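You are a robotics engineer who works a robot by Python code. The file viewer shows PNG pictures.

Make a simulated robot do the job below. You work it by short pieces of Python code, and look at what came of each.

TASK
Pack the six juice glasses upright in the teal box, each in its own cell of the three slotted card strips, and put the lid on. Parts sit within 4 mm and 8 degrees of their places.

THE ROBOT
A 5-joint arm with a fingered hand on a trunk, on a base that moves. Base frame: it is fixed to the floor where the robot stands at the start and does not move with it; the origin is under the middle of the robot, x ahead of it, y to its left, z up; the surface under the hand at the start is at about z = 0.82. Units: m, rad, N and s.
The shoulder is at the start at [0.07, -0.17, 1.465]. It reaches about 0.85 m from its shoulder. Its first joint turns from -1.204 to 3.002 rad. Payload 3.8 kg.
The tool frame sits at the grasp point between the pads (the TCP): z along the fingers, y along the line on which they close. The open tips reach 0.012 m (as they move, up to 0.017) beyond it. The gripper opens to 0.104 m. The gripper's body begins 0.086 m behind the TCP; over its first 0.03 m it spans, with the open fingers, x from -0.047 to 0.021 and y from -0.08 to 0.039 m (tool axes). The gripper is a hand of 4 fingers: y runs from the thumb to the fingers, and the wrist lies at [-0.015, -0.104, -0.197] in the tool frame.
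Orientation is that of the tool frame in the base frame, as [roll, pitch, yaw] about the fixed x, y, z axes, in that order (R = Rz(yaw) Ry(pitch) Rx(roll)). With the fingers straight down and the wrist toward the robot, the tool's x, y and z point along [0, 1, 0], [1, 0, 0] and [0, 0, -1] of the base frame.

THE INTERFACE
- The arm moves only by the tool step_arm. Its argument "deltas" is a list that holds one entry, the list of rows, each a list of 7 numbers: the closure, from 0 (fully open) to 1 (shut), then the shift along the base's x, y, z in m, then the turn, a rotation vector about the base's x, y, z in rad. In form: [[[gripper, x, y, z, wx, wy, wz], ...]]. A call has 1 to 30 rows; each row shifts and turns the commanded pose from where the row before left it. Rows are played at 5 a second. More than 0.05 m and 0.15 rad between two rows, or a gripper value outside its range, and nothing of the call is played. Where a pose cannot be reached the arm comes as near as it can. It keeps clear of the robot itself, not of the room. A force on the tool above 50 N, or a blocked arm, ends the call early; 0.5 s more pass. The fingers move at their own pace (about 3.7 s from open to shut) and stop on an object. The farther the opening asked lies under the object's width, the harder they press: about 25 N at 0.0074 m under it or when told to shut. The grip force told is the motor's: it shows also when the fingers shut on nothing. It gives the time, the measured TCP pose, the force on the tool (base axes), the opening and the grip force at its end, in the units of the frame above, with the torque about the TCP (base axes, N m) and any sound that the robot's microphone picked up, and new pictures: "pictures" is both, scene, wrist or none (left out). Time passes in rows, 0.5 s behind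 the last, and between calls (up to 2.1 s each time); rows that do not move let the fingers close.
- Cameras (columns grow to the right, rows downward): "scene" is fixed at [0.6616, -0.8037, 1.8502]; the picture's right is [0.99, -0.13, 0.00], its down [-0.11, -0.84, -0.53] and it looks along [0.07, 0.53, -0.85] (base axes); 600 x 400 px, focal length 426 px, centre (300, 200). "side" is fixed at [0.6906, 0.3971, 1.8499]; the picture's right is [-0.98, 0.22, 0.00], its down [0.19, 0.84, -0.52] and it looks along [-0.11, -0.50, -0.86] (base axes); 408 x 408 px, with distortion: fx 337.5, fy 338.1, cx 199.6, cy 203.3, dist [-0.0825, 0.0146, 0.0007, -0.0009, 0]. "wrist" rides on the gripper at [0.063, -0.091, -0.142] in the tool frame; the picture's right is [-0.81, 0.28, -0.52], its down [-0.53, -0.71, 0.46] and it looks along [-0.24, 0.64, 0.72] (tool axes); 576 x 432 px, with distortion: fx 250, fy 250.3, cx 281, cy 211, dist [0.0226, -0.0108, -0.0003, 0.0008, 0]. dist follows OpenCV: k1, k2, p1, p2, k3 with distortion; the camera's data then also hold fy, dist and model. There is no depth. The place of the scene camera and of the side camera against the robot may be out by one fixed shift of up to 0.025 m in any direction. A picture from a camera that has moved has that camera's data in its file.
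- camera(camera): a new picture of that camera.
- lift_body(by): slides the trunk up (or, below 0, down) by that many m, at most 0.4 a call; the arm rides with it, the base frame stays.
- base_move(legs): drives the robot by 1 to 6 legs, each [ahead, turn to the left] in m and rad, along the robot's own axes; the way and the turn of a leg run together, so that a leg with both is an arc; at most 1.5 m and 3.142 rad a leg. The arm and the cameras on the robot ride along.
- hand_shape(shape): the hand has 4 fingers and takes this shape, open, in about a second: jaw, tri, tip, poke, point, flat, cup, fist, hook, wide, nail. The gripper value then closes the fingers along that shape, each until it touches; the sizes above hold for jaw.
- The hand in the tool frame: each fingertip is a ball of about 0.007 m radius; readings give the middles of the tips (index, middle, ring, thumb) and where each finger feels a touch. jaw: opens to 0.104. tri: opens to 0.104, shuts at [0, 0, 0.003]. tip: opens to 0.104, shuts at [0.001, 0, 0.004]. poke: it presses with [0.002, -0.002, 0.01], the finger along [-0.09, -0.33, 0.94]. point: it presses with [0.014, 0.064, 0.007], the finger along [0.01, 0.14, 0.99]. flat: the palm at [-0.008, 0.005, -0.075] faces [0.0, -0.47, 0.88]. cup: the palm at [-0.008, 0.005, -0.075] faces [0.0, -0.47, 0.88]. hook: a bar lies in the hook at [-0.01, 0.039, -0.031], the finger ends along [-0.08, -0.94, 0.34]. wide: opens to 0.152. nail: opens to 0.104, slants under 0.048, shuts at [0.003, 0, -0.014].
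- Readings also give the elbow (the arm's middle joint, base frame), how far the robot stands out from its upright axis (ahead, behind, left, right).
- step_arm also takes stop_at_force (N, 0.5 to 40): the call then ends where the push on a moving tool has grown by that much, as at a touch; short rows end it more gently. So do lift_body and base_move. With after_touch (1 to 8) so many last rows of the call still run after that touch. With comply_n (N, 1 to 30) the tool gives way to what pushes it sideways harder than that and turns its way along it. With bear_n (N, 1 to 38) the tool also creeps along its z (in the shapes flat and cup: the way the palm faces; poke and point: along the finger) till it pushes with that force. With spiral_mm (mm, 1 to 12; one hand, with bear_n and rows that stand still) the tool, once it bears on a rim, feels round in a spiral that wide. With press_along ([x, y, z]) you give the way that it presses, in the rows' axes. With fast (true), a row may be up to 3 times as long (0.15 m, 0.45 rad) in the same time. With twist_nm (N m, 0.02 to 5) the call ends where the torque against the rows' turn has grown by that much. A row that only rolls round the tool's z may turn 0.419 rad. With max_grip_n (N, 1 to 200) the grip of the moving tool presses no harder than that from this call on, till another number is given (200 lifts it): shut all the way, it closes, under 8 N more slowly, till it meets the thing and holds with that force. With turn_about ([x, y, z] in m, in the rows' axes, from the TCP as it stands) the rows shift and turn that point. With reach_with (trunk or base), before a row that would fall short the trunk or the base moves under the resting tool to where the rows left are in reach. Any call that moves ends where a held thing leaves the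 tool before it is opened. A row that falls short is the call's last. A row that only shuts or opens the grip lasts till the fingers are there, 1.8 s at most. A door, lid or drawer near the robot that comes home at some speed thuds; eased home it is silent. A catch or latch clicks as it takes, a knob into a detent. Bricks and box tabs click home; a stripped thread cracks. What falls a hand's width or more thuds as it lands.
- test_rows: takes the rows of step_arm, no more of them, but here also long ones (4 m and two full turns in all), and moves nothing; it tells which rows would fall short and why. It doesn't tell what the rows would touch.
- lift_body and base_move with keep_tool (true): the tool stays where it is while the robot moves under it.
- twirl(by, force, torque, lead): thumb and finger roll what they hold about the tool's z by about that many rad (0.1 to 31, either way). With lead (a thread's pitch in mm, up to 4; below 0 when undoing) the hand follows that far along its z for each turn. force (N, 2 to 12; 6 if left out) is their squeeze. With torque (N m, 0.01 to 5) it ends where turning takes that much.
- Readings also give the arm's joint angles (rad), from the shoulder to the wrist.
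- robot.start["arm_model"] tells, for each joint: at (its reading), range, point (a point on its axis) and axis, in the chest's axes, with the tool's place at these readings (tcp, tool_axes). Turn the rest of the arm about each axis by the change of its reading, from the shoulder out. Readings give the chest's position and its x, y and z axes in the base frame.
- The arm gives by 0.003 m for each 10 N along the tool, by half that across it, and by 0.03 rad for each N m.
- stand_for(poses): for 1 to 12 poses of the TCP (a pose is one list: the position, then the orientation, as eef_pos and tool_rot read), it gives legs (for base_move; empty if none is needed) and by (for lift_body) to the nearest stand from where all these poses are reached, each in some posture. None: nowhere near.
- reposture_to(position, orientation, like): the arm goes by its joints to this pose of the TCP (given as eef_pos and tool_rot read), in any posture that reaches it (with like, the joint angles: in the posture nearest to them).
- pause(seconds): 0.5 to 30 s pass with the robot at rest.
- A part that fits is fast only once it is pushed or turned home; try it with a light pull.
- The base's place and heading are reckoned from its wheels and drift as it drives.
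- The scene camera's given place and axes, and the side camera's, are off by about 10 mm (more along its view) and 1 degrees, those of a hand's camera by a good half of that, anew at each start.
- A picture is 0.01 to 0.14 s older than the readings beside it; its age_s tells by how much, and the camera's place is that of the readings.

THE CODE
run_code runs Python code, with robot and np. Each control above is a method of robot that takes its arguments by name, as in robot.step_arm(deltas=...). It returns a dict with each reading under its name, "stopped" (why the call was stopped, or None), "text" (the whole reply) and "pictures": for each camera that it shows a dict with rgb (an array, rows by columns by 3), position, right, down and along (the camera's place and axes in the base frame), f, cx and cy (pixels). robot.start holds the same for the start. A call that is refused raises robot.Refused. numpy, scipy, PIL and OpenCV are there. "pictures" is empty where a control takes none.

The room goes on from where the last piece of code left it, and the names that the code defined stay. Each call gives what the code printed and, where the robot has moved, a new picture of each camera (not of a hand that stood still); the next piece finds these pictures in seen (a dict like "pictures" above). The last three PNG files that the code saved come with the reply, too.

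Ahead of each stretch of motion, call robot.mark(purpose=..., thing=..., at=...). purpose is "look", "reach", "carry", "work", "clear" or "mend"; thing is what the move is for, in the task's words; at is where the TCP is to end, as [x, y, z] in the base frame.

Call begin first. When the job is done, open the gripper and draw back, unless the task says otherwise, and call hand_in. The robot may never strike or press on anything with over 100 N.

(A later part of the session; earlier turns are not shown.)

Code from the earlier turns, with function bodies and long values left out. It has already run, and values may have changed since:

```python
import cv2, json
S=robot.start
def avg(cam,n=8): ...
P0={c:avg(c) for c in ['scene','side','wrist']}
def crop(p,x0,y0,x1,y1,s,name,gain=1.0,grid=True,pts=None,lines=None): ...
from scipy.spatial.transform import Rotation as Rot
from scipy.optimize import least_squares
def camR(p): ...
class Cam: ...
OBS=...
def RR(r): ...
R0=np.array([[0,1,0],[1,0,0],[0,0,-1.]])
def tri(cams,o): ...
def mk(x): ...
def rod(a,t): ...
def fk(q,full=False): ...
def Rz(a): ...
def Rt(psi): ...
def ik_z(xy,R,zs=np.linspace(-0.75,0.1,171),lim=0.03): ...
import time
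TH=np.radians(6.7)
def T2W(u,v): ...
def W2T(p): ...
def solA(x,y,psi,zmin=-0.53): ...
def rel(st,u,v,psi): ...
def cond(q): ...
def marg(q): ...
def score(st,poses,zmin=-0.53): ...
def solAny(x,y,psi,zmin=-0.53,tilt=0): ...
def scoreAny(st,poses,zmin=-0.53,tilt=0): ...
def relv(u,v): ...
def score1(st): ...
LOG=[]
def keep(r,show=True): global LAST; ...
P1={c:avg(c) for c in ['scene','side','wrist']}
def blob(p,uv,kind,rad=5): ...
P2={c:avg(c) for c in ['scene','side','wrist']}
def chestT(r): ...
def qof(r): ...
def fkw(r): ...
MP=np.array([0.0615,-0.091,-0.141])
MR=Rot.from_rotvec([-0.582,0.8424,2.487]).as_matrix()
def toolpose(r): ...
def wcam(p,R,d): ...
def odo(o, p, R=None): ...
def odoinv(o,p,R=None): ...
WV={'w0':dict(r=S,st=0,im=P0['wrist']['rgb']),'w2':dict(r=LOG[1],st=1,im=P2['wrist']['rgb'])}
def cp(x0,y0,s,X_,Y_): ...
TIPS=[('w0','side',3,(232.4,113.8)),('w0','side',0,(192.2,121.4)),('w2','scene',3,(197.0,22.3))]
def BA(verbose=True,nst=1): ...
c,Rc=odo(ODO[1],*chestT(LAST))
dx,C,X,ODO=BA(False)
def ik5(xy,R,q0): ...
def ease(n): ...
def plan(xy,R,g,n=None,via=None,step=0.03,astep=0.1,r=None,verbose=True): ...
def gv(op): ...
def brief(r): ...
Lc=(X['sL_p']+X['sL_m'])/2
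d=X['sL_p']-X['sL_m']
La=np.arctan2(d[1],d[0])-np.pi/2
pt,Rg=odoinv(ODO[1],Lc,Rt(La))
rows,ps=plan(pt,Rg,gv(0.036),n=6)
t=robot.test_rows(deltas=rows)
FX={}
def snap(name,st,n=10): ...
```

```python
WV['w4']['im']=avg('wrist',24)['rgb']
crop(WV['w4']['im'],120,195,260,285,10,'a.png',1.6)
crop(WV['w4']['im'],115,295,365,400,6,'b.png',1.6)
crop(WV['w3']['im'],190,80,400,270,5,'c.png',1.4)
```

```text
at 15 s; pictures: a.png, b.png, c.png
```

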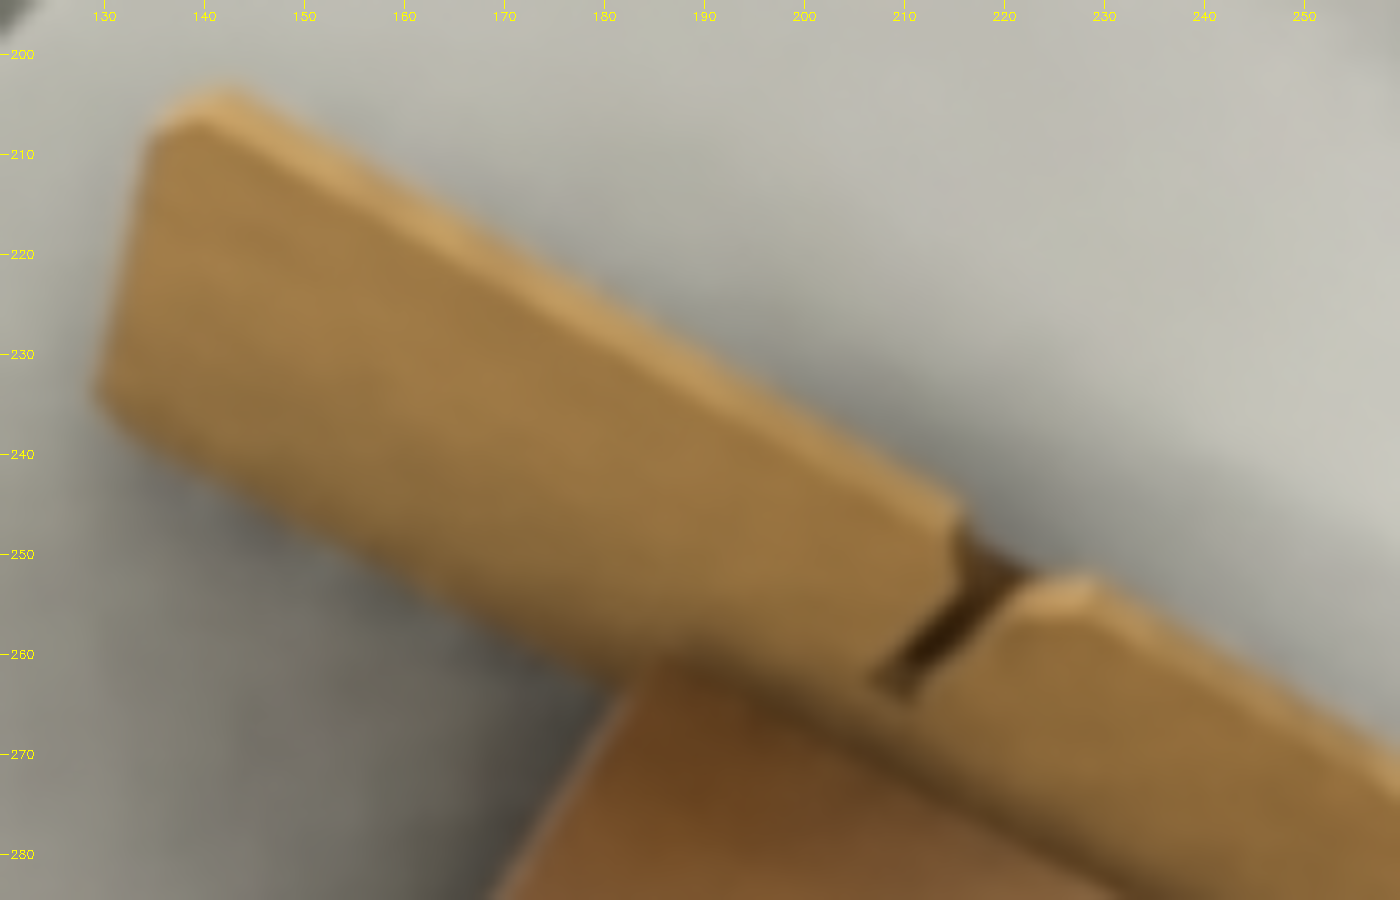

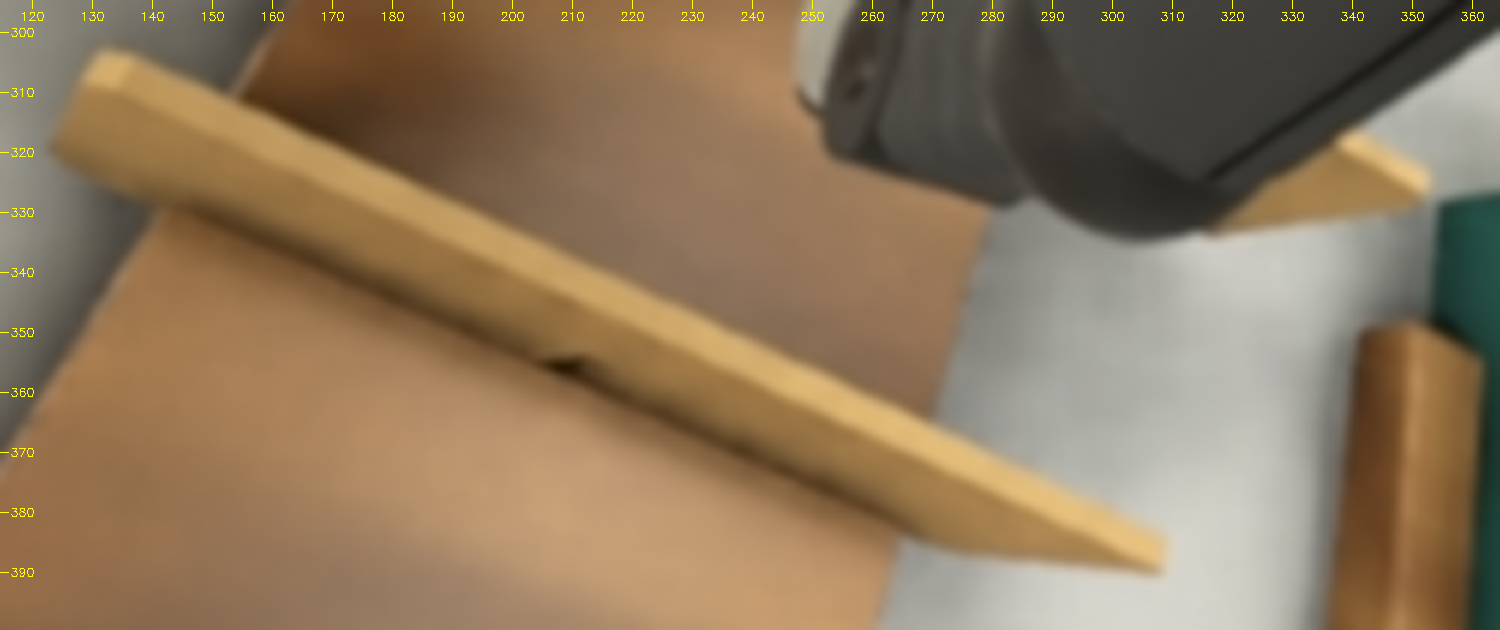

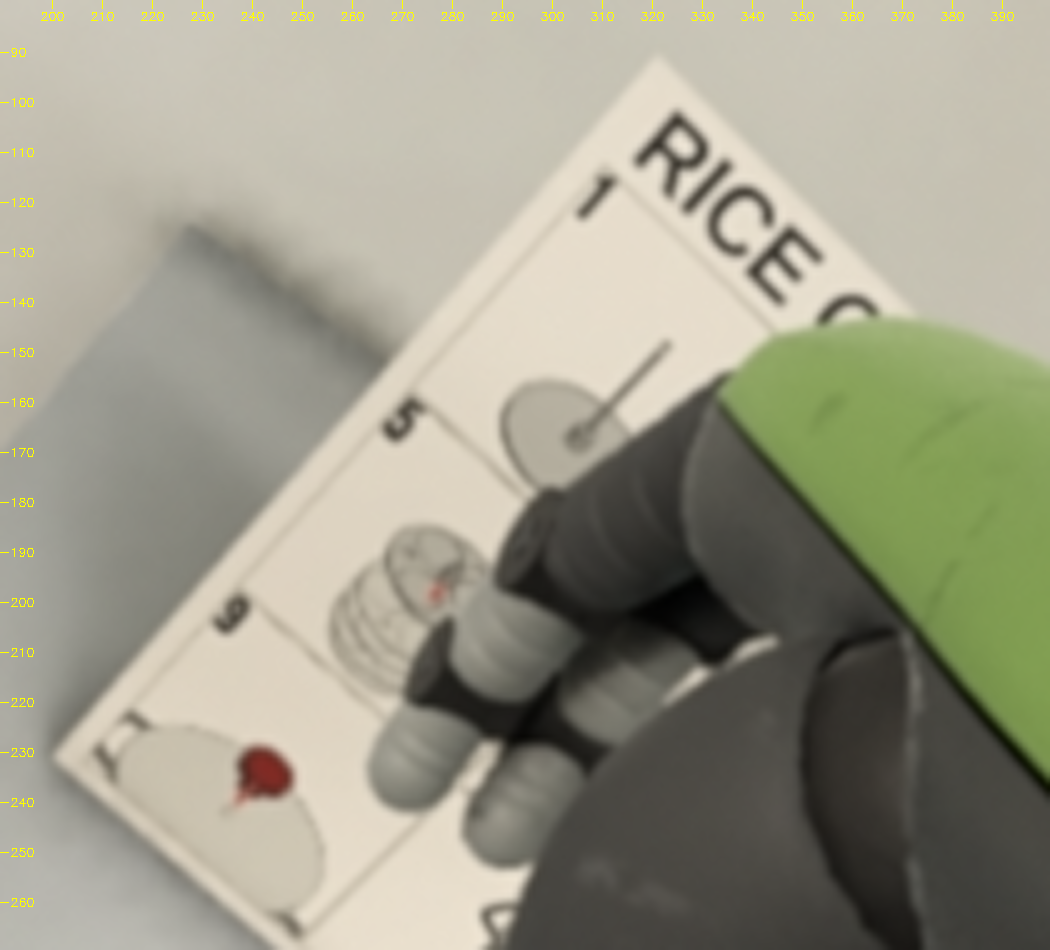

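```python
from scipy.ndimage import map_coordinates, gaussian_filter1d, binary_dilation
OBS['ptp']['w3']=cp(190,80,5,660,51);OBS['pbp']['w3']=cp(190,80,5,50,762);OBS['pbp']['w4']=cp(40,130,3,615,121)
OBS['dot']['w3']=tuple(blob({'rgb':WV['w3']['im']},(353,334),'btn',8))
PTS={n:OBS[n] for n in ['p1a','p1b','p1c','p1t','p2a','p2b','p2c','p2t','dot','pb','ptp','pbp','knob']}
PV={};PR={}
def par(n,v,sd,mean=None):
    PV[n]=np.atleast_1d(np.array(v,float)).copy(); PR[n]=(PV[n].copy() if mean is None else np.zeros_like(PV[n])+mean,np.zeros_like(PV[n])+sd)
par('scene',dx[0:6],0.015,0);par('side',dx[6:12],0.015,0);par('wr',dx[12:18],[0.004]*3+[0.008]*3,0);par('odo1',ODO[1],0.05)
PV['odo0']=np.zeros(3)
for n in PTS: par('X'+n,X[n],1)
par('box',[0.5618,-0.0745,0.8753,TH],0.1);par('boxS',[0.1355,0.2015,0.06],[0.01,0.01,0.003])
par('rack',[0.516,0.1788,0.834,TH],0.1);par('rackS',[0.151,0.1005,0.02],[0.01,0.01,0.001])
par('lid',[0.9577,-0.487,0.8656,np.radians(4.3)],0.1);par('lidS',[0.1475,0.2137,0.05],[0.01,0.01,0.005])
par('L',[0.5713,0.1847,0.8739,La,0,0],[0.1]*4+[0.002,0.03]);par('M',[0.516,0.1777,0.8739,TH,0,0],[0.1]*4+[0.002,0.03]);par('N',[0.4613,0.1712,0.8739,TH,0,0],[0.1]*4+[0.002,0.03])
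par('sS',[0.003,0.195,0.129,0.055],[0.001,0.01,0.01,0.003])
def addview(k):
    WV[k]['tp']=toolpose(WV[k]['r']); par('e'+k,np.zeros(6),[0.0005]*3+[0.001]*3)
for k in WV: addview(k)
def tpose(V,k):
    p,R=odo(V['odo%d'%WV[k]['st']],*WV[k]['tp']); e=V['e'+k]; return p+e[:3],Rot.from_rotvec(e[3:]).as_matrix()@R
def getcam(V,k):
    k=k.split(':')[0]
    return Cam(P0[k],V[k]) if k in('scene','side') else wcam(*tpose(V,k),V['wr'])
def obj(V,n):
    """top centre, rotation, size"""
    v=V[n]; R=Rz(v[3])
    if len(v)>4: R=R@Rot.from_rotvec([v[4],v[5],0]).as_matrix()
    b=n.split('_')[0]
    s=V[b+'S'] if b in('box','rack','lid') else V['sS'][[0,1 if b=='L' else 2,3]]
    return v[:3],R,s
def feat(im,n):
    b=n.split('_')[0]
    return im[...,1]-im[...,0] if b=='box' else im.mean(2) if b=='lid' else im[...,0]-im[...,2]
def hit(o,c,Xs):
    p,R,s=o; a=(c-p)@R; b=(Xs-p)@R; d=b-a; lo=np.array([-s[0]/2,-s[1]/2,-s[2]]);hi=np.array([s[0]/2,s[1]/2,0])
    with np.errstate(all='ignore'): t1=(lo-a)/d;t2=(hi-a)/d
    tn=np.minimum(t1,t2).max(1);tf=np.maximum(t1,t2).min(1); return (tn<tf),tn
EDG=[]
for ax in range(3):
    o_=[i for i in range(3) if i!=ax]
    for s1 in(-1,1):
        for s2 in(-1,1): EDG.append((ax,o_,(s1,s2)))
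def loc2w(o,Un): p,R,s=o; return p+((Un-[0,0,1])*s/2)@R.T
def handmask(im):
    m=np.zeros(im.shape[:2],np.uint8)
    cv2.fillPoly(m,[np.array([(330,150),(345,138),(380,138),(435,158),(530,175),(576,198),(576,432),(488,432),(476,405),(430,375),(392,320),(378,297),(320,338),(295,338),(250,325),(242,305),(250,284),(282,282),(285,258),(260,243),(262,220),(290,178)])],1)
    return m>0
def edges(V,k,im,n,others=(),rng=2.5,mask=None,bottom=False,nobg=()):
    c=getcam(V,k);o=obj(V,n);F=feat(im,n);Lm=im.mean(2);out=[];b=n.split('_')[0];strip=b in 'LMN'
    cl=(c.t-o[0])@o[1]/(o[2]/2)+[0,0,1]
    for ax,o_,sg in EDG:
        fr=[cl[i]*s>1 for i,s in zip(o_,sg)]
        crease=all(fr)
        if not any(fr) or (crease and not(strip and ax==1)): continue
        if ax!=2 and sg[1]==-1 and not bottom: continue
        if strip and ax==0: continue
        e=np.zeros((2,3));e[:,o_]=sg;m_=1-(0.014 if strip else 0.008)/o[2][ax];e[:,ax]=[-m_,m_]
        E=loc2w(o,e)
        if (((E-c.t)@c.R)[:,2]<0.03).any(): continue
        ln=np.linalg.norm(np.diff(c.proj(E),axis=0)); m=int(min(ln/3,25))
        if m<2: continue
        Un=e[0]+np.linspace(0,1,m)[:,None]*(e[1]-e[0]);Xs=loc2w(o,Un);uv=c.proj(Xs)
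        tg=c.proj(Xs+(E[1]-E[0])*1e-3)-uv;tg/=np.linalg.norm(tg,axis=1)[:,None];nr=tg[:,::-1]*[1,-1]
        Ui=Un.copy();Ui[:,o_]*=0.98
        if crease: Ui=Un.copy();Ui[:,0]*=-1
        dv=((c.proj(loc2w(o,Ui))-uv)*nr).sum(1); nr*=-np.sign(dv)[:,None]
        ok=(uv[:,0]>5)&(uv[:,1]>5)&(uv[:,0]<im.shape[1]-6)&(uv[:,1]<im.shape[0]-6)
        if crease: ok&=np.abs(dv)>3.2
        for n2 in others:
            if n2==n: continue
            p2,R2,s2=obj(V,n2); h_,tn=hit((p2+[0,0,0.003],R2,s2+0.006),c.t,Xs); ok&=~(h_&((tn<1)|(n2 in nobg and not crease)))
        ts=np.arange(-rng-1.5,rng+1.51,0.25)
        for i in np.where(ok)[0]:
            if mask is not None and mask[int(uv[i,1]),int(uv[i,0])]: continue
            Q=uv[i]+ts[:,None,None]*nr[i]+np.arange(-1.5,1.6,1)[None,:,None]*tg[i]
            pr=map_coordinates(Lm if crease else F,[Q[...,1],Q[...,0]],order=1).mean(1)
            g=-gaussian_filter1d(pr,2.5,order=1,mode='nearest')*4; j=6+np.argmax(g[6:-6])
            if j in(6,len(g)-7) or g[j]<2.5: continue
            t=ts[j]+0.25*0.5*(g[j-1]-g[j+1])/(g[j-1]-2*g[j]+g[j+1])
            out.append(np.r_[Un[i],uv[i]+t*nr[i],nr[i]])
    return np.array(out).reshape(-1,7)
EO={}
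WT_=[]  # fingertip sightings in the wrist camera: (tip in tool, uv)
def solve(free,keys=None,pts=True,verbose=True):
    keys=[k for k in (keys or EO) if len(EO[k])]; ix=np.cumsum([0]+[len(PV[n]) for n in free])
    def un(x):
        V=dict(PV); V.update({n:x[ix[i]:ix[i+1]] for i,n in enumerate(free)}); return V
    def res(x,rep=False):
        V=un(x);r=[(V[n]-PR[n][0])/PR[n][1] for n in free];cc={};oo={}
        def gc(k):
            k=k.split(':')[0]
            if k not in cc: cc[k]=getcam(V,k)
            return cc[k]
        for k,n in keys:
            E=EO[k,n]
            if n not in oo: oo[n]=obj(V,n)
            e=((gc(k).proj(loc2w(oo[n],E[:,:3]))-E[:,3:5])*E[:,5:7]).sum(1)
            if rep: print('%s/%s n%d %.2f/%.2f;'%(k,n,len(e),np.median(e),np.median(np.abs(e))),end=' ')
            r.append(np.sign(e)*np.sqrt(np.log1p((e/0.5)**2))*0.5/(0.8 if k[0]=='w' else 0.6))
        if pts:
            for n,o in PTS.items():
                for k,uv in o.items(): r.append((gc(k).proj(V['X'+n])-uv)/(0.5 if k[0]=='w' else 0.3))
            for w,k,i,uv in TIPS:
                p,R=tpose(V,w); r.append((gc(k).proj(p+R@(np.array(WV[w]['r']['fingertips'][i])+[0,0,0.001]))-uv)/0.8)
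            c=wcam(np.zeros(3),np.eye(3),V['wr'])
            for t,uv in WT_: r.append((c.proj(t)-uv)/1.5)
        return np.concatenate(r)
    s=least_squares(res,np.concatenate([PV[n] for n in free]),x_scale=0.01,max_nfev=25)
    PV.update({n:v.copy() for n,v in un(s.x).items()})
    sd=np.sqrt(np.diag(np.linalg.inv(s.jac.T@s.jac)))
    if verbose: res(s.x,True);print('cost',s.cost)
    return {n:sd[ix[i]:ix[i+1]] for i,n in enumerate(free)}
IM={'scene':P1['scene']['rgb'],'side':P1['side']['rgb']}
def getim(k): return WV[k]['im'] if k[0]=='w' else (FX[k.split(':')[1]][k.split(':')[0]] if ':' in k else IM[k])
HM=handmask(WV['w4']['im']); HM0=HM.copy(); HM0[315:388,220:300]=True
ALL=['box','rack','lid','L','M','N']
def extract0(rng):
    for k in ('scene','side'):
        for n in ('box','rack','lid'): EO[k,n]=edges(PV,k,getim(k),n,ALL,min(rng,1.5))
    for k in ('w0','w2','w3','w4'):
        for n in ('box','rack','L','M','N'): EO[k,n]=edges(PV,k,getim(k),n,ALL,rng,HM0 if k in('w0','w2') else HM,bottom=n in 'LMN',nobg=('rack',) if n in 'LMN' else ())
t=time.time()
for rng in (4,2.5,2):
    extract0(rng); sd=solve(list(PR),verbose=rng==2)
print(time.time()-t)
for n in PR:
    if n[0]!='X': print(n,PV[n],sd[n])
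def wire(k,n,V=None):
    V=V or PV;c=getcam(V,k);o=obj(V,n) if isinstance(n,str) else n;Ls=[]
    for ax,o_,sg in EDG:
        e=np.zeros((8,3));e[:,o_]=sg;e[:,ax]=np.linspace(-1,1,8);Ls.append(np.clip(c.proj(loc2w(o,e)),-2000,2000))
    return Ls
def show(k,ns,box,s,name,gain=1.5,pts=None):
    crop(getim(k),*box,s,name,gain,lines=sum([wire(k,n) for n in ns],[]),pts=pts)
c=wcam(np.zeros(3),np.eye(3),PV['wr']);tp=c.proj(np.array(WV['w3']['r']['fingertips']));print(tp)
show('w4',['box','rack','L','M'],(100,180,440,432),4,'a.png',pts=tp)
show('w3',['box','rack','L','M','N'],(60,200,400,432),4,'b.png',pts=tp)
```

```text
scene/box n56 -0.15/0.18; scene/rack n24 -0.01/0.04; scene/lid n45 0.01/0.05; side/box n34 0.18/0.39; side/rack n19 -0.04/0.14; side/lid n28 -0.02/0.05; w0/box n28 0.01/0.08; w2/box n14 -0.07/0.10; w2/rack n30 -0.04/0.07; w2/L n25 -0.01/0.09; w2/M n31 -0.04/0.07; w2/N n5 0.02/0.14; w3/box n40 0.05/0.15; w3/rack n40 -0.00/0.08; w3/L n28 0.03/0.07; w3/M n33 -0.10/0.14; w3/N n21 0.00/0.05; w4/box n10 -0.03/0.04; w4/rack n7 0.03/0.03; w4/L n38 0.01/0.08; w4/M n46 0.02/0.06; w4/N n6 -0.00/0.10; cost 34.479115747777584
6.140476942062378
scene [0.0188 0.0183 0.0029 0.0018 0.0137 0.0013] [0.0051 0.006  0.0051 0.0047 0.0048 0.0054]
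side [-0.0142 -0.0054  0.006  -0.0016 -0.0015 -0.0103] [0.0052 0.0042 0.0054 0.0038 0.0046 0.0053]
wr [-0.0017  0.0074  0.0014  0.001   0.0049 -0.0069] [0.002  0.0017 0.0019 0.0037 0.0037 0.0043]
odo1 [ 0.0065 -0.0075 -0.004 ] [0.0029 0.0029 0.0039]
box [ 0.562  -0.0743  0.8761  0.1173] [0.0021 0.0022 0.0023 0.0062]
boxS [0.1366 0.2043 0.06  ] [0.0009 0.0016 0.003 ]
rack [0.5179 0.1778 0.8371 0.1161] [0.0032 0.0028 0.0025 0.0073]
rackS [0.15   0.0998 0.02  ] [0.0008 0.0033 0.001 ]
lid [ 0.9575 -0.484   0.8693  0.0693] [0.0034 0.0035 0.0033 0.0069]
lidS [0.1453 0.2138 0.05  ] [0.0017 0.0019 0.005 ]
L [ 0.573   0.1835  0.8757  0.1172  0.     -0.0051] [0.0032 0.0034 0.0024 0.0065 0.0019 0.008 ]
M [ 0.5178  0.178   0.877   0.1159 -0.0001 -0.0055] [0.0031 0.0034 0.0031 0.0065 0.002  0.0062]
N [ 0.4634  0.1716  0.8763  0.1173 -0.0001  0.0033] [0.0032 0.0034 0.0073 0.0079 0.002  0.0079]
sS [0.0032 0.196  0.127  0.0558] [0.0001 0.0015 0.002  0.0014]
ew0 [-0.      0.      0.     -0.0001 -0.0002  0.    ] [0.0005 0.0005 0.0005 0.001  0.001  0.001 ]
ew2 [-0.0004 -0.0002  0.0002 -0.0002  0.0003 -0.0002] [0.0004 0.0004 0.0005 0.0009 0.0009 0.0008]
ew3 [ 0.0005 -0.     -0.0001  0.0001 -0.0002 -0.0001] [0.0004 0.0004 0.0004 0.0009 0.0009 0.0008]
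ew4 [-0.0001  0.0002 -0.0001  0.      0.0001  0.0003] [0.0004 0.0004 0.0005 0.001  0.001  0.0009]
[[276.0419 232.3588]
 [295.3477 244.2642]
 [367.7167 268.1802]
 [263.2643 303.6551]]
at 15 s; pictures: a.png, b.png
```

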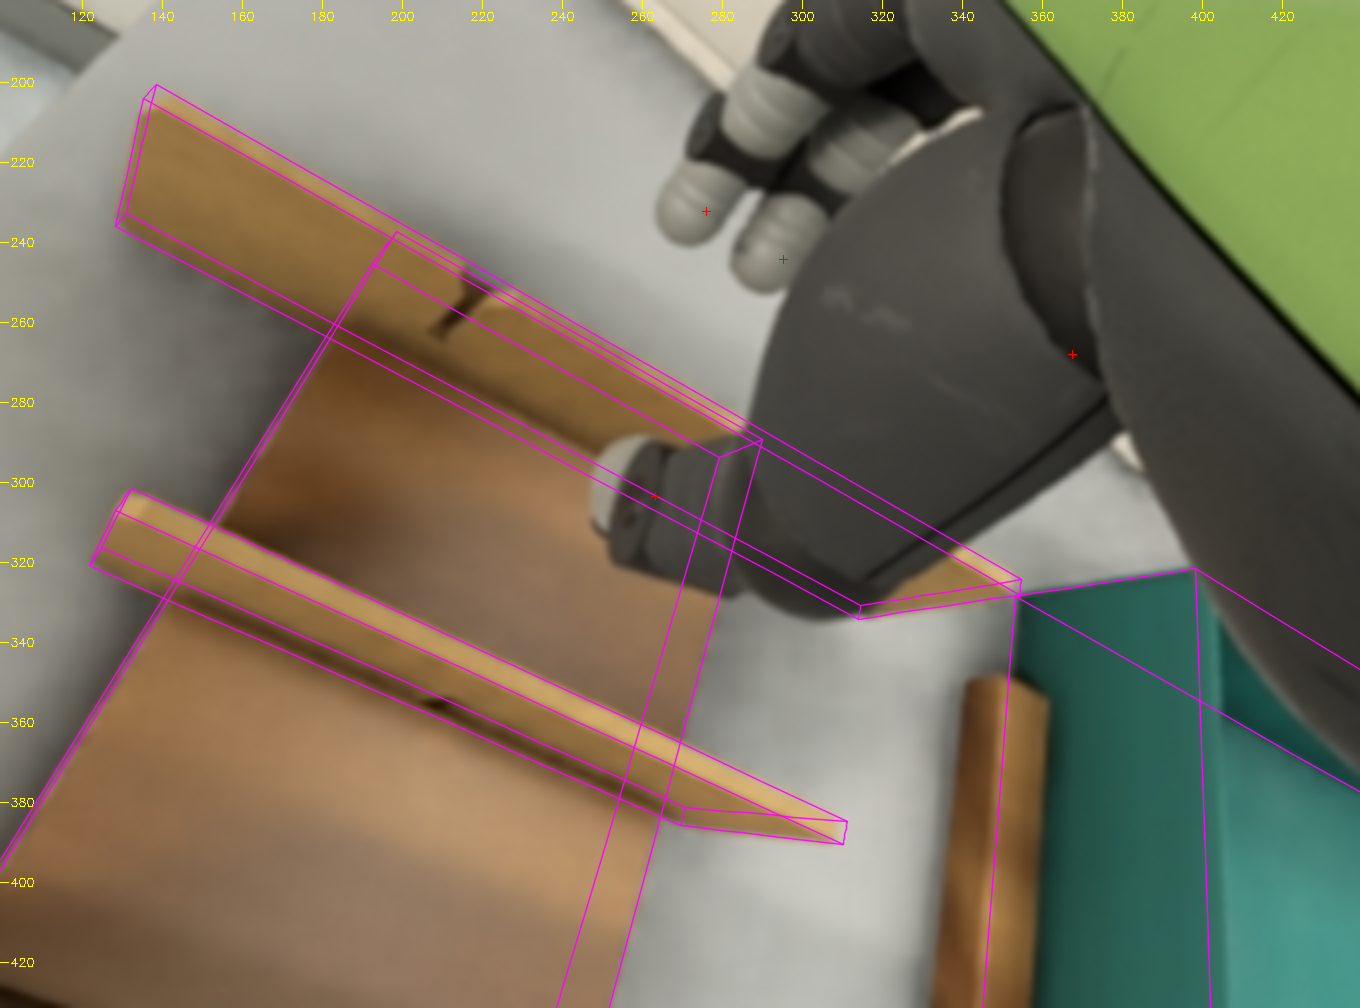

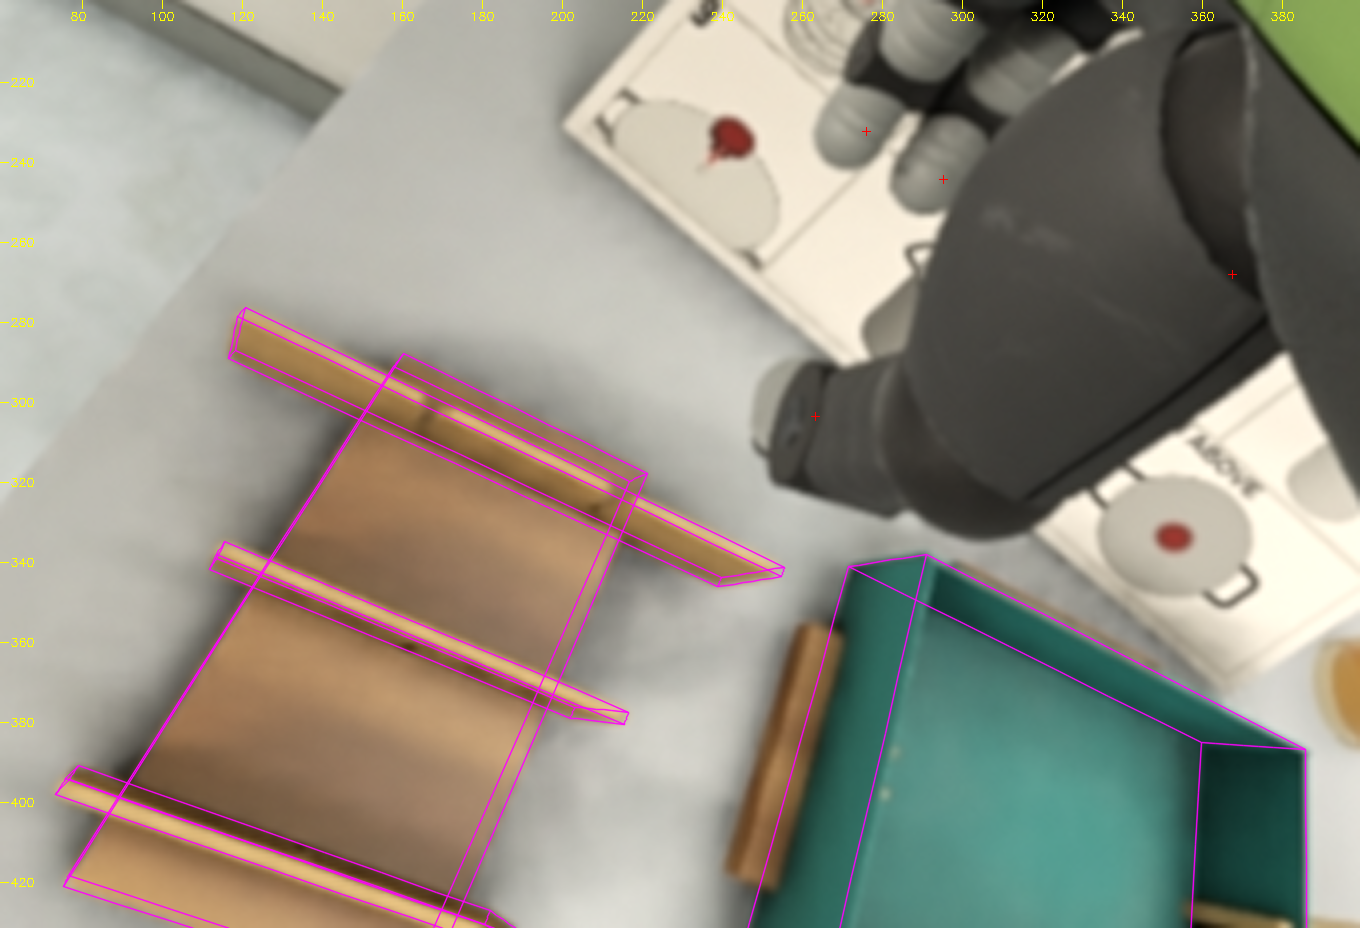

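```python
def ridges(V,k,im,rng=3,mask=None,others=()):
    c=getcam(V,k);o=obj(V,'box');cl=(c.t-o[0])@o[1]/(o[2]/2);out=[];F=im[...,1]
    for ax in(0,1):
        for s in(-1,1):
            j_=1-ax
            if cl[j_]*s<1.05: continue
            Un=np.ones((25,3));Un[:,j_]=s*(1-0.002/o[2][j_]);Un[:,ax]=np.linspace(-0.92,0.92,25)
            Xs=loc2w(o,Un);uv=c.proj(Xs);tg=np.gradient(uv,axis=0);tg/=np.linalg.norm(tg,axis=1)[:,None];nr=tg[:,::-1]*[1,-1]
            ok=(uv[:,0]>6)&(uv[:,1]>6)&(uv[:,0]<im.shape[1]-7)&(uv[:,1]<im.shape[0]-7)&(((Xs-c.t)@c.R)[:,2]>0.03)
            if ax==0: ok&=np.abs(Un[:,0])>0.15
            for n2 in others:
                if n2=='box': continue
                p2,R2,s2=obj(V,n2); ok&=~hit((p2+[0,0,0.003],R2,s2+0.006),c.t,Xs)[0]
            ts=np.arange(-rng-5,rng+5.01,0.25)
            for i in np.where(ok)[0]:
                if mask is not None and mask[int(uv[i,1]),int(uv[i,0])]: continue
                Q=uv[i]+ts[:,None,None]*nr[i]+np.arange(-2.5,2.6,1)[None,:,None]*tg[i]
                pr=map_coordinates(F,[Q[...,1],Q[...,0]],order=1).mean(1)
                best=None
                for t0 in np.arange(-rng,rng+0.01,0.15):
                    w=np.abs(ts-t0)<4.5;x=ts[w]-t0;A=np.c_[np.ones(len(x)),np.tanh(x/1.6),np.exp(-x*x/2/1.35**2)]
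                    co=np.linalg.lstsq(A,pr[w],rcond=None)[0];e=np.std(A@co-pr[w]);sc=co[2]/(e+0.3)
                    if best is None or sc>best[0]: best=(sc,t0,co[2])
                if best[2]>5 and best[0]>6: out.append(np.r_[Un[i],uv[i]+best[1]*nr[i],nr[i]])
    return np.array(out).reshape(-1,7)
_obj=obj
def obj(V,n): return _obj(V,'box' if n=='rim' else n)
def solve(free,keys=None,pts=True,verbose=True):
    keys=[k for k in (keys or EO) if len(EO[k])]; ix=np.cumsum([0]+[len(PV[n]) for n in free])
    def un(x):
        V=dict(PV); V.update({n:x[ix[i]:ix[i+1]] for i,n in enumerate(free)}); return V
    def res(x,rep=False):
        V=un(x);r=[(V[n]-PR[n][0])/PR[n][1] for n in free];cc={};oo={}
        def gc(k):
            k=k.split(':')[0]
            if k not in cc: cc[k]=getcam(V,k)
            return cc[k]
        for k,n in keys:
            E=EO[k,n]
            if n not in oo: oo[n]=obj(V,n)
            e=((gc(k).proj(loc2w(oo[n],E[:,:3]))-E[:,3:5])*E[:,5:7]).sum(1)
            if n=='box': e=e+V['bias'][0 if k[0]=='w' else 1 if k[:2]=='sc' else 2]
            if rep: print('%s/%s n%d %.2f/%.2f;'%(k,n,len(e),np.median(e),np.median(np.abs(e))),end=' ')
            r.append(np.sign(e)*np.sqrt(np.log1p((e/0.5)**2))*0.5/(0.6 if k[0]=='w' else 0.5))
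        if pts:
            for n,o in PTS.items():
                for k,uv in o.items(): r.append((gc(k).proj(V['X'+n])-uv)/(0.5 if k[0]=='w' else 0.3))
            for w,k,i,uv in TIPS:
                p,R=tpose(V,w); r.append((gc(k).proj(p+R@(np.array(WV[w]['r']['fingertips'][i])+[0,0,0.001]))-uv)/0.8)
            c=wcam(np.zeros(3),np.eye(3),V['wr'])
            for t,uv in WT_: r.append((c.proj(t)-uv)/1.0)
        return np.concatenate(r)
    s=least_squares(res,np.concatenate([PV[n] for n in free]),x_scale=0.01,max_nfev=25)
    PV.update({n:v.copy() for n,v in un(s.x).items()})
    sd=np.sqrt(np.diag(np.linalg.inv(s.jac.T@s.jac)))
    if verbose: res(s.x,True);print('cost',s.cost)
    return {n:sd[ix[i]:ix[i+1]] for i,n in enumerate(free)}
par('bias',[0,0,0],0.4)
ft=np.array(WV['w3']['r']['fingertips']); WT_[:]=[(ft[0]+[0,0,0.0007],(271.6,232.9)),(ft[1]+[0,0,0.0007],(290.7,244.6))]
ft=np.array(S['fingertips']); WT_+=[(ft[0]+[0,0,0.0007],(286.8,203.3)),(ft[1]+[0,0,0.0007],(302.3,214.2))]
PV['box'][2]=0.878;PV['boxS'][:2]=[0.1345,0.201]
for rng in (4,2.5,2):
    extract0(rng)
    for k in ('w0','w2','w3','w4'): EO[k,'rim']=ridges(PV,k,getim(k),rng,HM0 if k in('w0','w2') else HM)
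    sd=solve(list(PR),verbose=rng==2)
def rep(ns):
    for n in ns: print(n,PV[n],sd.get(n,''))
rep([n for n in PR if n[0] not in 'Xe'])
c=wcam(np.zeros(3),np.eye(3),PV['wr']);tp=c.proj(np.array(WV['w3']['r']['fingertips']))
show('w4',['box','rack','L','M'],(100,180,440,432),4,'a.png',pts=tp)
show('w0',['box'],(0,125,200,315),6,'b.png')
def onface(k,n,uv,side=-1):
    c=getcam(PV,k);p,R,s=obj(PV,n);a=(c.t-p)@R;d=c.ray(uv)@R;return a+d*(side*s[0]/2-a[0])/d[0]
for nm,(a,b) in dict(mouthL=(947,535),neckL=(962,584),botL=(866,682),botR=(911,705),neckR=(1018,612),mouthR=(1085,613),ch1=(200,121),ch2=(150,140)).items(): print(nm,onface('w4','L',cp(120,195,10,a,b))*1000)
p,R=tpose(PV,'w4');o=obj(PV,'L');print('tcp in strip',(p-o[0])@o[1],Rot.from_matrix(R@(o[1]@R0).T).as_rotvec())
```

```text
scene/box n56 0.01/0.11; scene/rack n25 0.02/0.05; scene/lid n45 0.00/0.05; side/box n34 0.06/0.22; side/rack n20 0.03/0.09; side/lid n28 -0.02/0.05; w0/box n29 0.02/0.21; w2/box n15 -0.02/0.08; w2/rack n30 -0.05/0.06; w2/L n25 -0.01/0.10; w2/M n30 -0.01/0.07; w2/N n5 -0.04/0.08; w3/box n40 0.12/0.21; w3/rack n41 0.01/0.06; w3/L n28 0.03/0.08; w3/M n34 -0.05/0.12; w3/N n21 -0.01/0.04; w4/box n10 -0.34/0.34; w4/rack n7 -0.03/0.10; w4/L n39 0.01/0.09; w4/M n45 0.01/0.05; w4/N n5 -0.01/0.03; w0/rim n31 0.05/0.06; w2/rim n7 0.18/0.18; w3/rim n17 0.20/0.20; w4/rim n10 0.09/0.09; cost 53.74802213081717
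scene [0.0209 0.0187 0.0049 0.003  0.0119 0.0014] [0.0047 0.0055 0.0035 0.0043 0.0044 0.0049]
side [-0.0138 -0.0089  0.0102 -0.0022 -0.0029 -0.0097] [0.005  0.0036 0.0035 0.0034 0.0043 0.005 ]
wr [-0.0037  0.0078 -0.001   0.0018  0.0044 -0.007 ] [0.0009 0.001  0.0011 0.0034 0.0033 0.0039]
odo1 [ 0.0056 -0.0096 -0.0058] [0.0027 0.0018 0.0029]
box [ 0.5631 -0.077   0.8811  0.1143] [0.0017 0.0012 0.0013 0.0056]
boxS [0.1338 0.2008 0.06  ] [0.0007 0.0009 0.003 ]
rack [0.5181 0.1757 0.8388 0.117 ] [0.0029 0.0019 0.0018 0.0063]
rackS [0.15   0.1034 0.02  ] [0.0006 0.0023 0.001 ]
lid [ 0.9563 -0.4839  0.8732  0.0695] [0.0024 0.0026 0.0024 0.0062]
lidS [0.1444 0.2126 0.05  ] [0.0013 0.0014 0.005 ]
L [ 0.5736  0.1793  0.877   0.1161  0.0003 -0.0057] [0.0029 0.0019 0.0016 0.0058 0.0019 0.0065]
M [ 0.5183  0.1735  0.8769  0.1146 -0.0001 -0.0051] [0.0028 0.0019 0.0022 0.0059 0.002  0.0049]
N [ 0.4637  0.167   0.8776  0.1165 -0.0002  0.0066] [0.0028 0.002  0.0055 0.0068 0.002  0.006 ]
sS [0.0032 0.1973 0.1289 0.0561] [0.0001 0.0012 0.0016 0.0012]
bias [-0.1673  0.4932 -0.0792] [0.2884 0.1367 0.1567]
mouthL [-1.6107 39.4338  0.553 ]
neckL [-1.6107 36.0316 -5.1358]
botL [ -1.6107  35.8349 -29.0058]
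botR [ -1.6107  31.7807 -28.7595]
neckR [-1.6107 31.4495 -4.6488]
mouthR [-1.6107 27.8818  0.5472]
ch1 [-1.6107 95.7228 -0.2742]
ch2 [-1.6107 98.5514 -6.3627]
tcp in strip [-0.0032  0.0016  0.0262] [-0.0002  0.0064 -0.0089]
at 15 s; pictures: a.png, b.png
```

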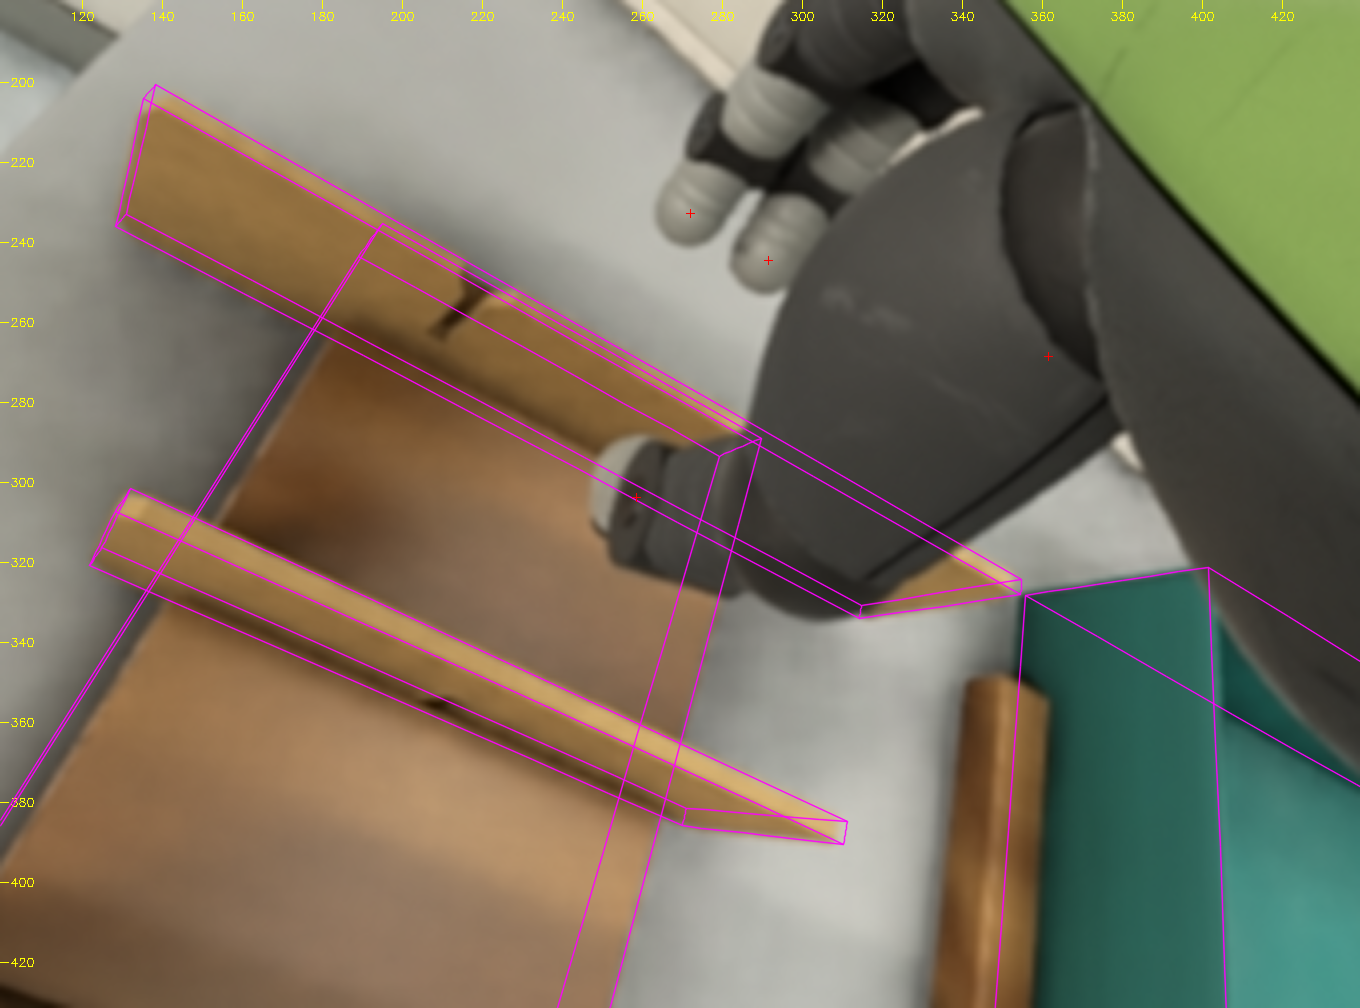

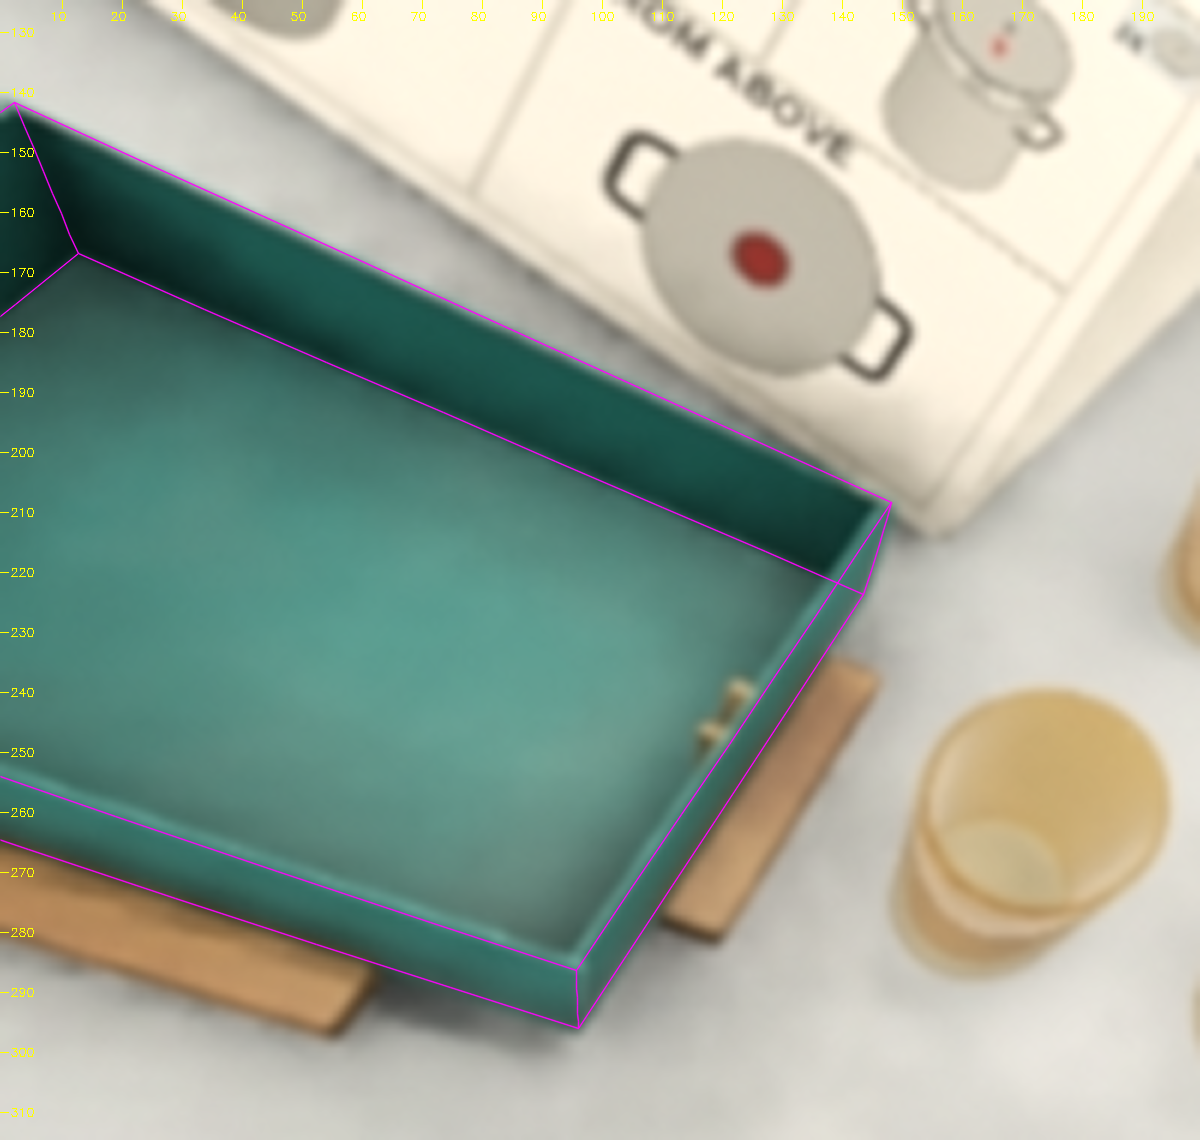

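```python
MPT={}
def mpt(k,n,Un,uv,w=2): MPT.setdefault((k,n),[]).extend([np.r_[Un,uv,1,0],np.r_[Un,uv,0,1]]*w)
for nm,Un in (('rk_mp',(-1,1,1)),('rk_pp',(1,1,1)),('rk_pm',(1,-1,1)),('rk_mm',(-1,-1,1))):
    for k,uv in OBS[nm].items(): mpt(k,'rack',Un,uv)
mpt('w3','rack',(1,1,1),cp(60,260,4,402,114));mpt('w3','rack',(-1,1,1),cp(60,260,4,66,640));mpt('w3','rack',(1,-1,1),cp(60,260,4,648,234))
def onedge(k,n,A,B,uv,w=3):
    Un=np.array(A)+np.linspace(0,1,400)[:,None]*(np.array(B,float)-A);q=getcam(PV,k).proj(loc2w(obj(PV,n),Un));i=int(np.clip(np.argmin(np.linalg.norm(q-uv,axis=1)),1,398))
    t=q[i+1]-q[i-1];t/=np.linalg.norm(t);MPT.setdefault((k,n),[]).extend([np.r_[Un[i],uv,t[1],-t[0]]]*w)
onedge('w4','rack',(-1,1,1),(1,1,1),cp(120,195,10,560,780));onedge('w4','rack',(-1,1,1),(1,1,1),cp(115,295,6,80,322))
def addm():
    for kk,v in MPT.items(): EO[kk]=np.vstack([EO.get(kk,np.zeros((0,7))),v])
PV['rackS'][1]=0.1;PV['rack'][1]-=0.0017
for rng in (3,2):
    extract0(rng);addm()
    sd=solve(list(PR),verbose=rng==2)
rep([n for n in PR if n[0] not in 'X'])
p,R=tpose(PV,'w4');o=obj(PV,'L');print('tcp in strip',(p-o[0])@o[1],Rot.from_matrix(R@(o[1]@R0).T).as_rotvec())
show('side',['box','rack','L','M','N'],(170,190,290,360),8,'a.png')
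```

```text
scene/box n56 0.00/0.11; scene/rack n40 -0.05/0.07; scene/lid n45 -0.01/0.05; side/box n34 0.05/0.21; side/rack n35 -0.04/0.07; side/lid n28 -0.01/0.04; w0/box n29 0.02/0.21; w2/box n15 -0.01/0.07; w2/rack n38 -0.07/0.09; w2/L n25 0.01/0.11; w2/M n30 -0.01/0.07; w2/N n5 -0.07/0.19; w3/box n40 0.13/0.23; w3/rack n52 -0.01/0.11; w3/L n28 0.02/0.09; w3/M n34 -0.05/0.12; w3/N n21 -0.00/0.04; w4/box n10 -0.34/0.34; w4/rack n13 0.01/0.09; w4/L n39 0.02/0.08; w4/M n46 0.01/0.05; w4/N n6 0.01/0.04; w0/rim n31 0.05/0.07; w2/rim n7 0.17/0.17; w3/rim n17 0.16/0.16; w4/rim n10 0.13/0.15; cost 59.6397895496665
scene [0.0212 0.0162 0.0055 0.001  0.0114 0.0017] [0.0045 0.0046 0.0034 0.0036 0.0041 0.0049]
side [-0.014  -0.0094  0.0107 -0.0027 -0.0027 -0.0098] [0.0049 0.0035 0.0035 0.0033 0.0041 0.005 ]
wr [-0.0038  0.0079 -0.0012  0.0016  0.0035 -0.0066] [0.0009 0.001  0.0011 0.0033 0.0033 0.0039]
odo1 [ 0.0057 -0.0097 -0.0065] [0.0027 0.0018 0.0028]
box [ 0.563  -0.0768  0.8812  0.114 ] [0.0017 0.0012 0.0013 0.0055]
boxS [0.1339 0.2007 0.06  ] [0.0007 0.0009 0.003 ]
rack [0.5183 0.1747 0.8404 0.1147] [0.0028 0.0018 0.0015 0.0059]
rackS [0.1494 0.1002 0.02  ] [0.0006 0.0005 0.001 ]
lid [ 0.956  -0.4834  0.8732  0.0698] [0.0024 0.0026 0.0024 0.0062]
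lidS [0.1444 0.2125 0.05  ] [0.0013 0.0014 0.005 ]
L [ 0.5737  0.1793  0.8773  0.1153  0.0003 -0.0048] [0.0028 0.0019 0.0016 0.0058 0.0019 0.0065]
M [ 0.5184  0.1736  0.8776  0.1139 -0.0001 -0.0046] [0.0028 0.0019 0.0022 0.0058 0.002  0.0049]
N [ 0.4638  0.1672  0.878   0.1159 -0.0001  0.006 ] [0.0028 0.002  0.0055 0.0067 0.002  0.006 ]
sS [0.0032 0.197  0.1283 0.056 ] [0.0001 0.0012 0.0016 0.0012]
ew0 [-0.      0.      0.0002  0.0003 -0.0001  0.    ] [0.0005 0.0005 0.0005 0.001  0.001  0.001 ]
ew2 [-0.0004 -0.0003  0.0001 -0.0004  0.0005 -0.0002] [0.0004 0.0004 0.0004 0.0009 0.0009 0.0008]
ew3 [ 0.0006  0.0001 -0.     -0.0002 -0.0004  0.0003] [0.0004 0.0004 0.0004 0.0009 0.0009 0.0008]
ew4 [-0.0002  0.0001 -0.0002  0.0001  0.0001 -0.0002] [0.0004 0.0004 0.0005 0.001  0.001  0.0008]
bias [-0.2376  0.4535 -0.0964] [0.2842 0.1311 0.1539]
tcp in strip [-0.0031  0.0014  0.0259] [-0.0001  0.0056 -0.0085]
at 15 s; pictures: a.png
```

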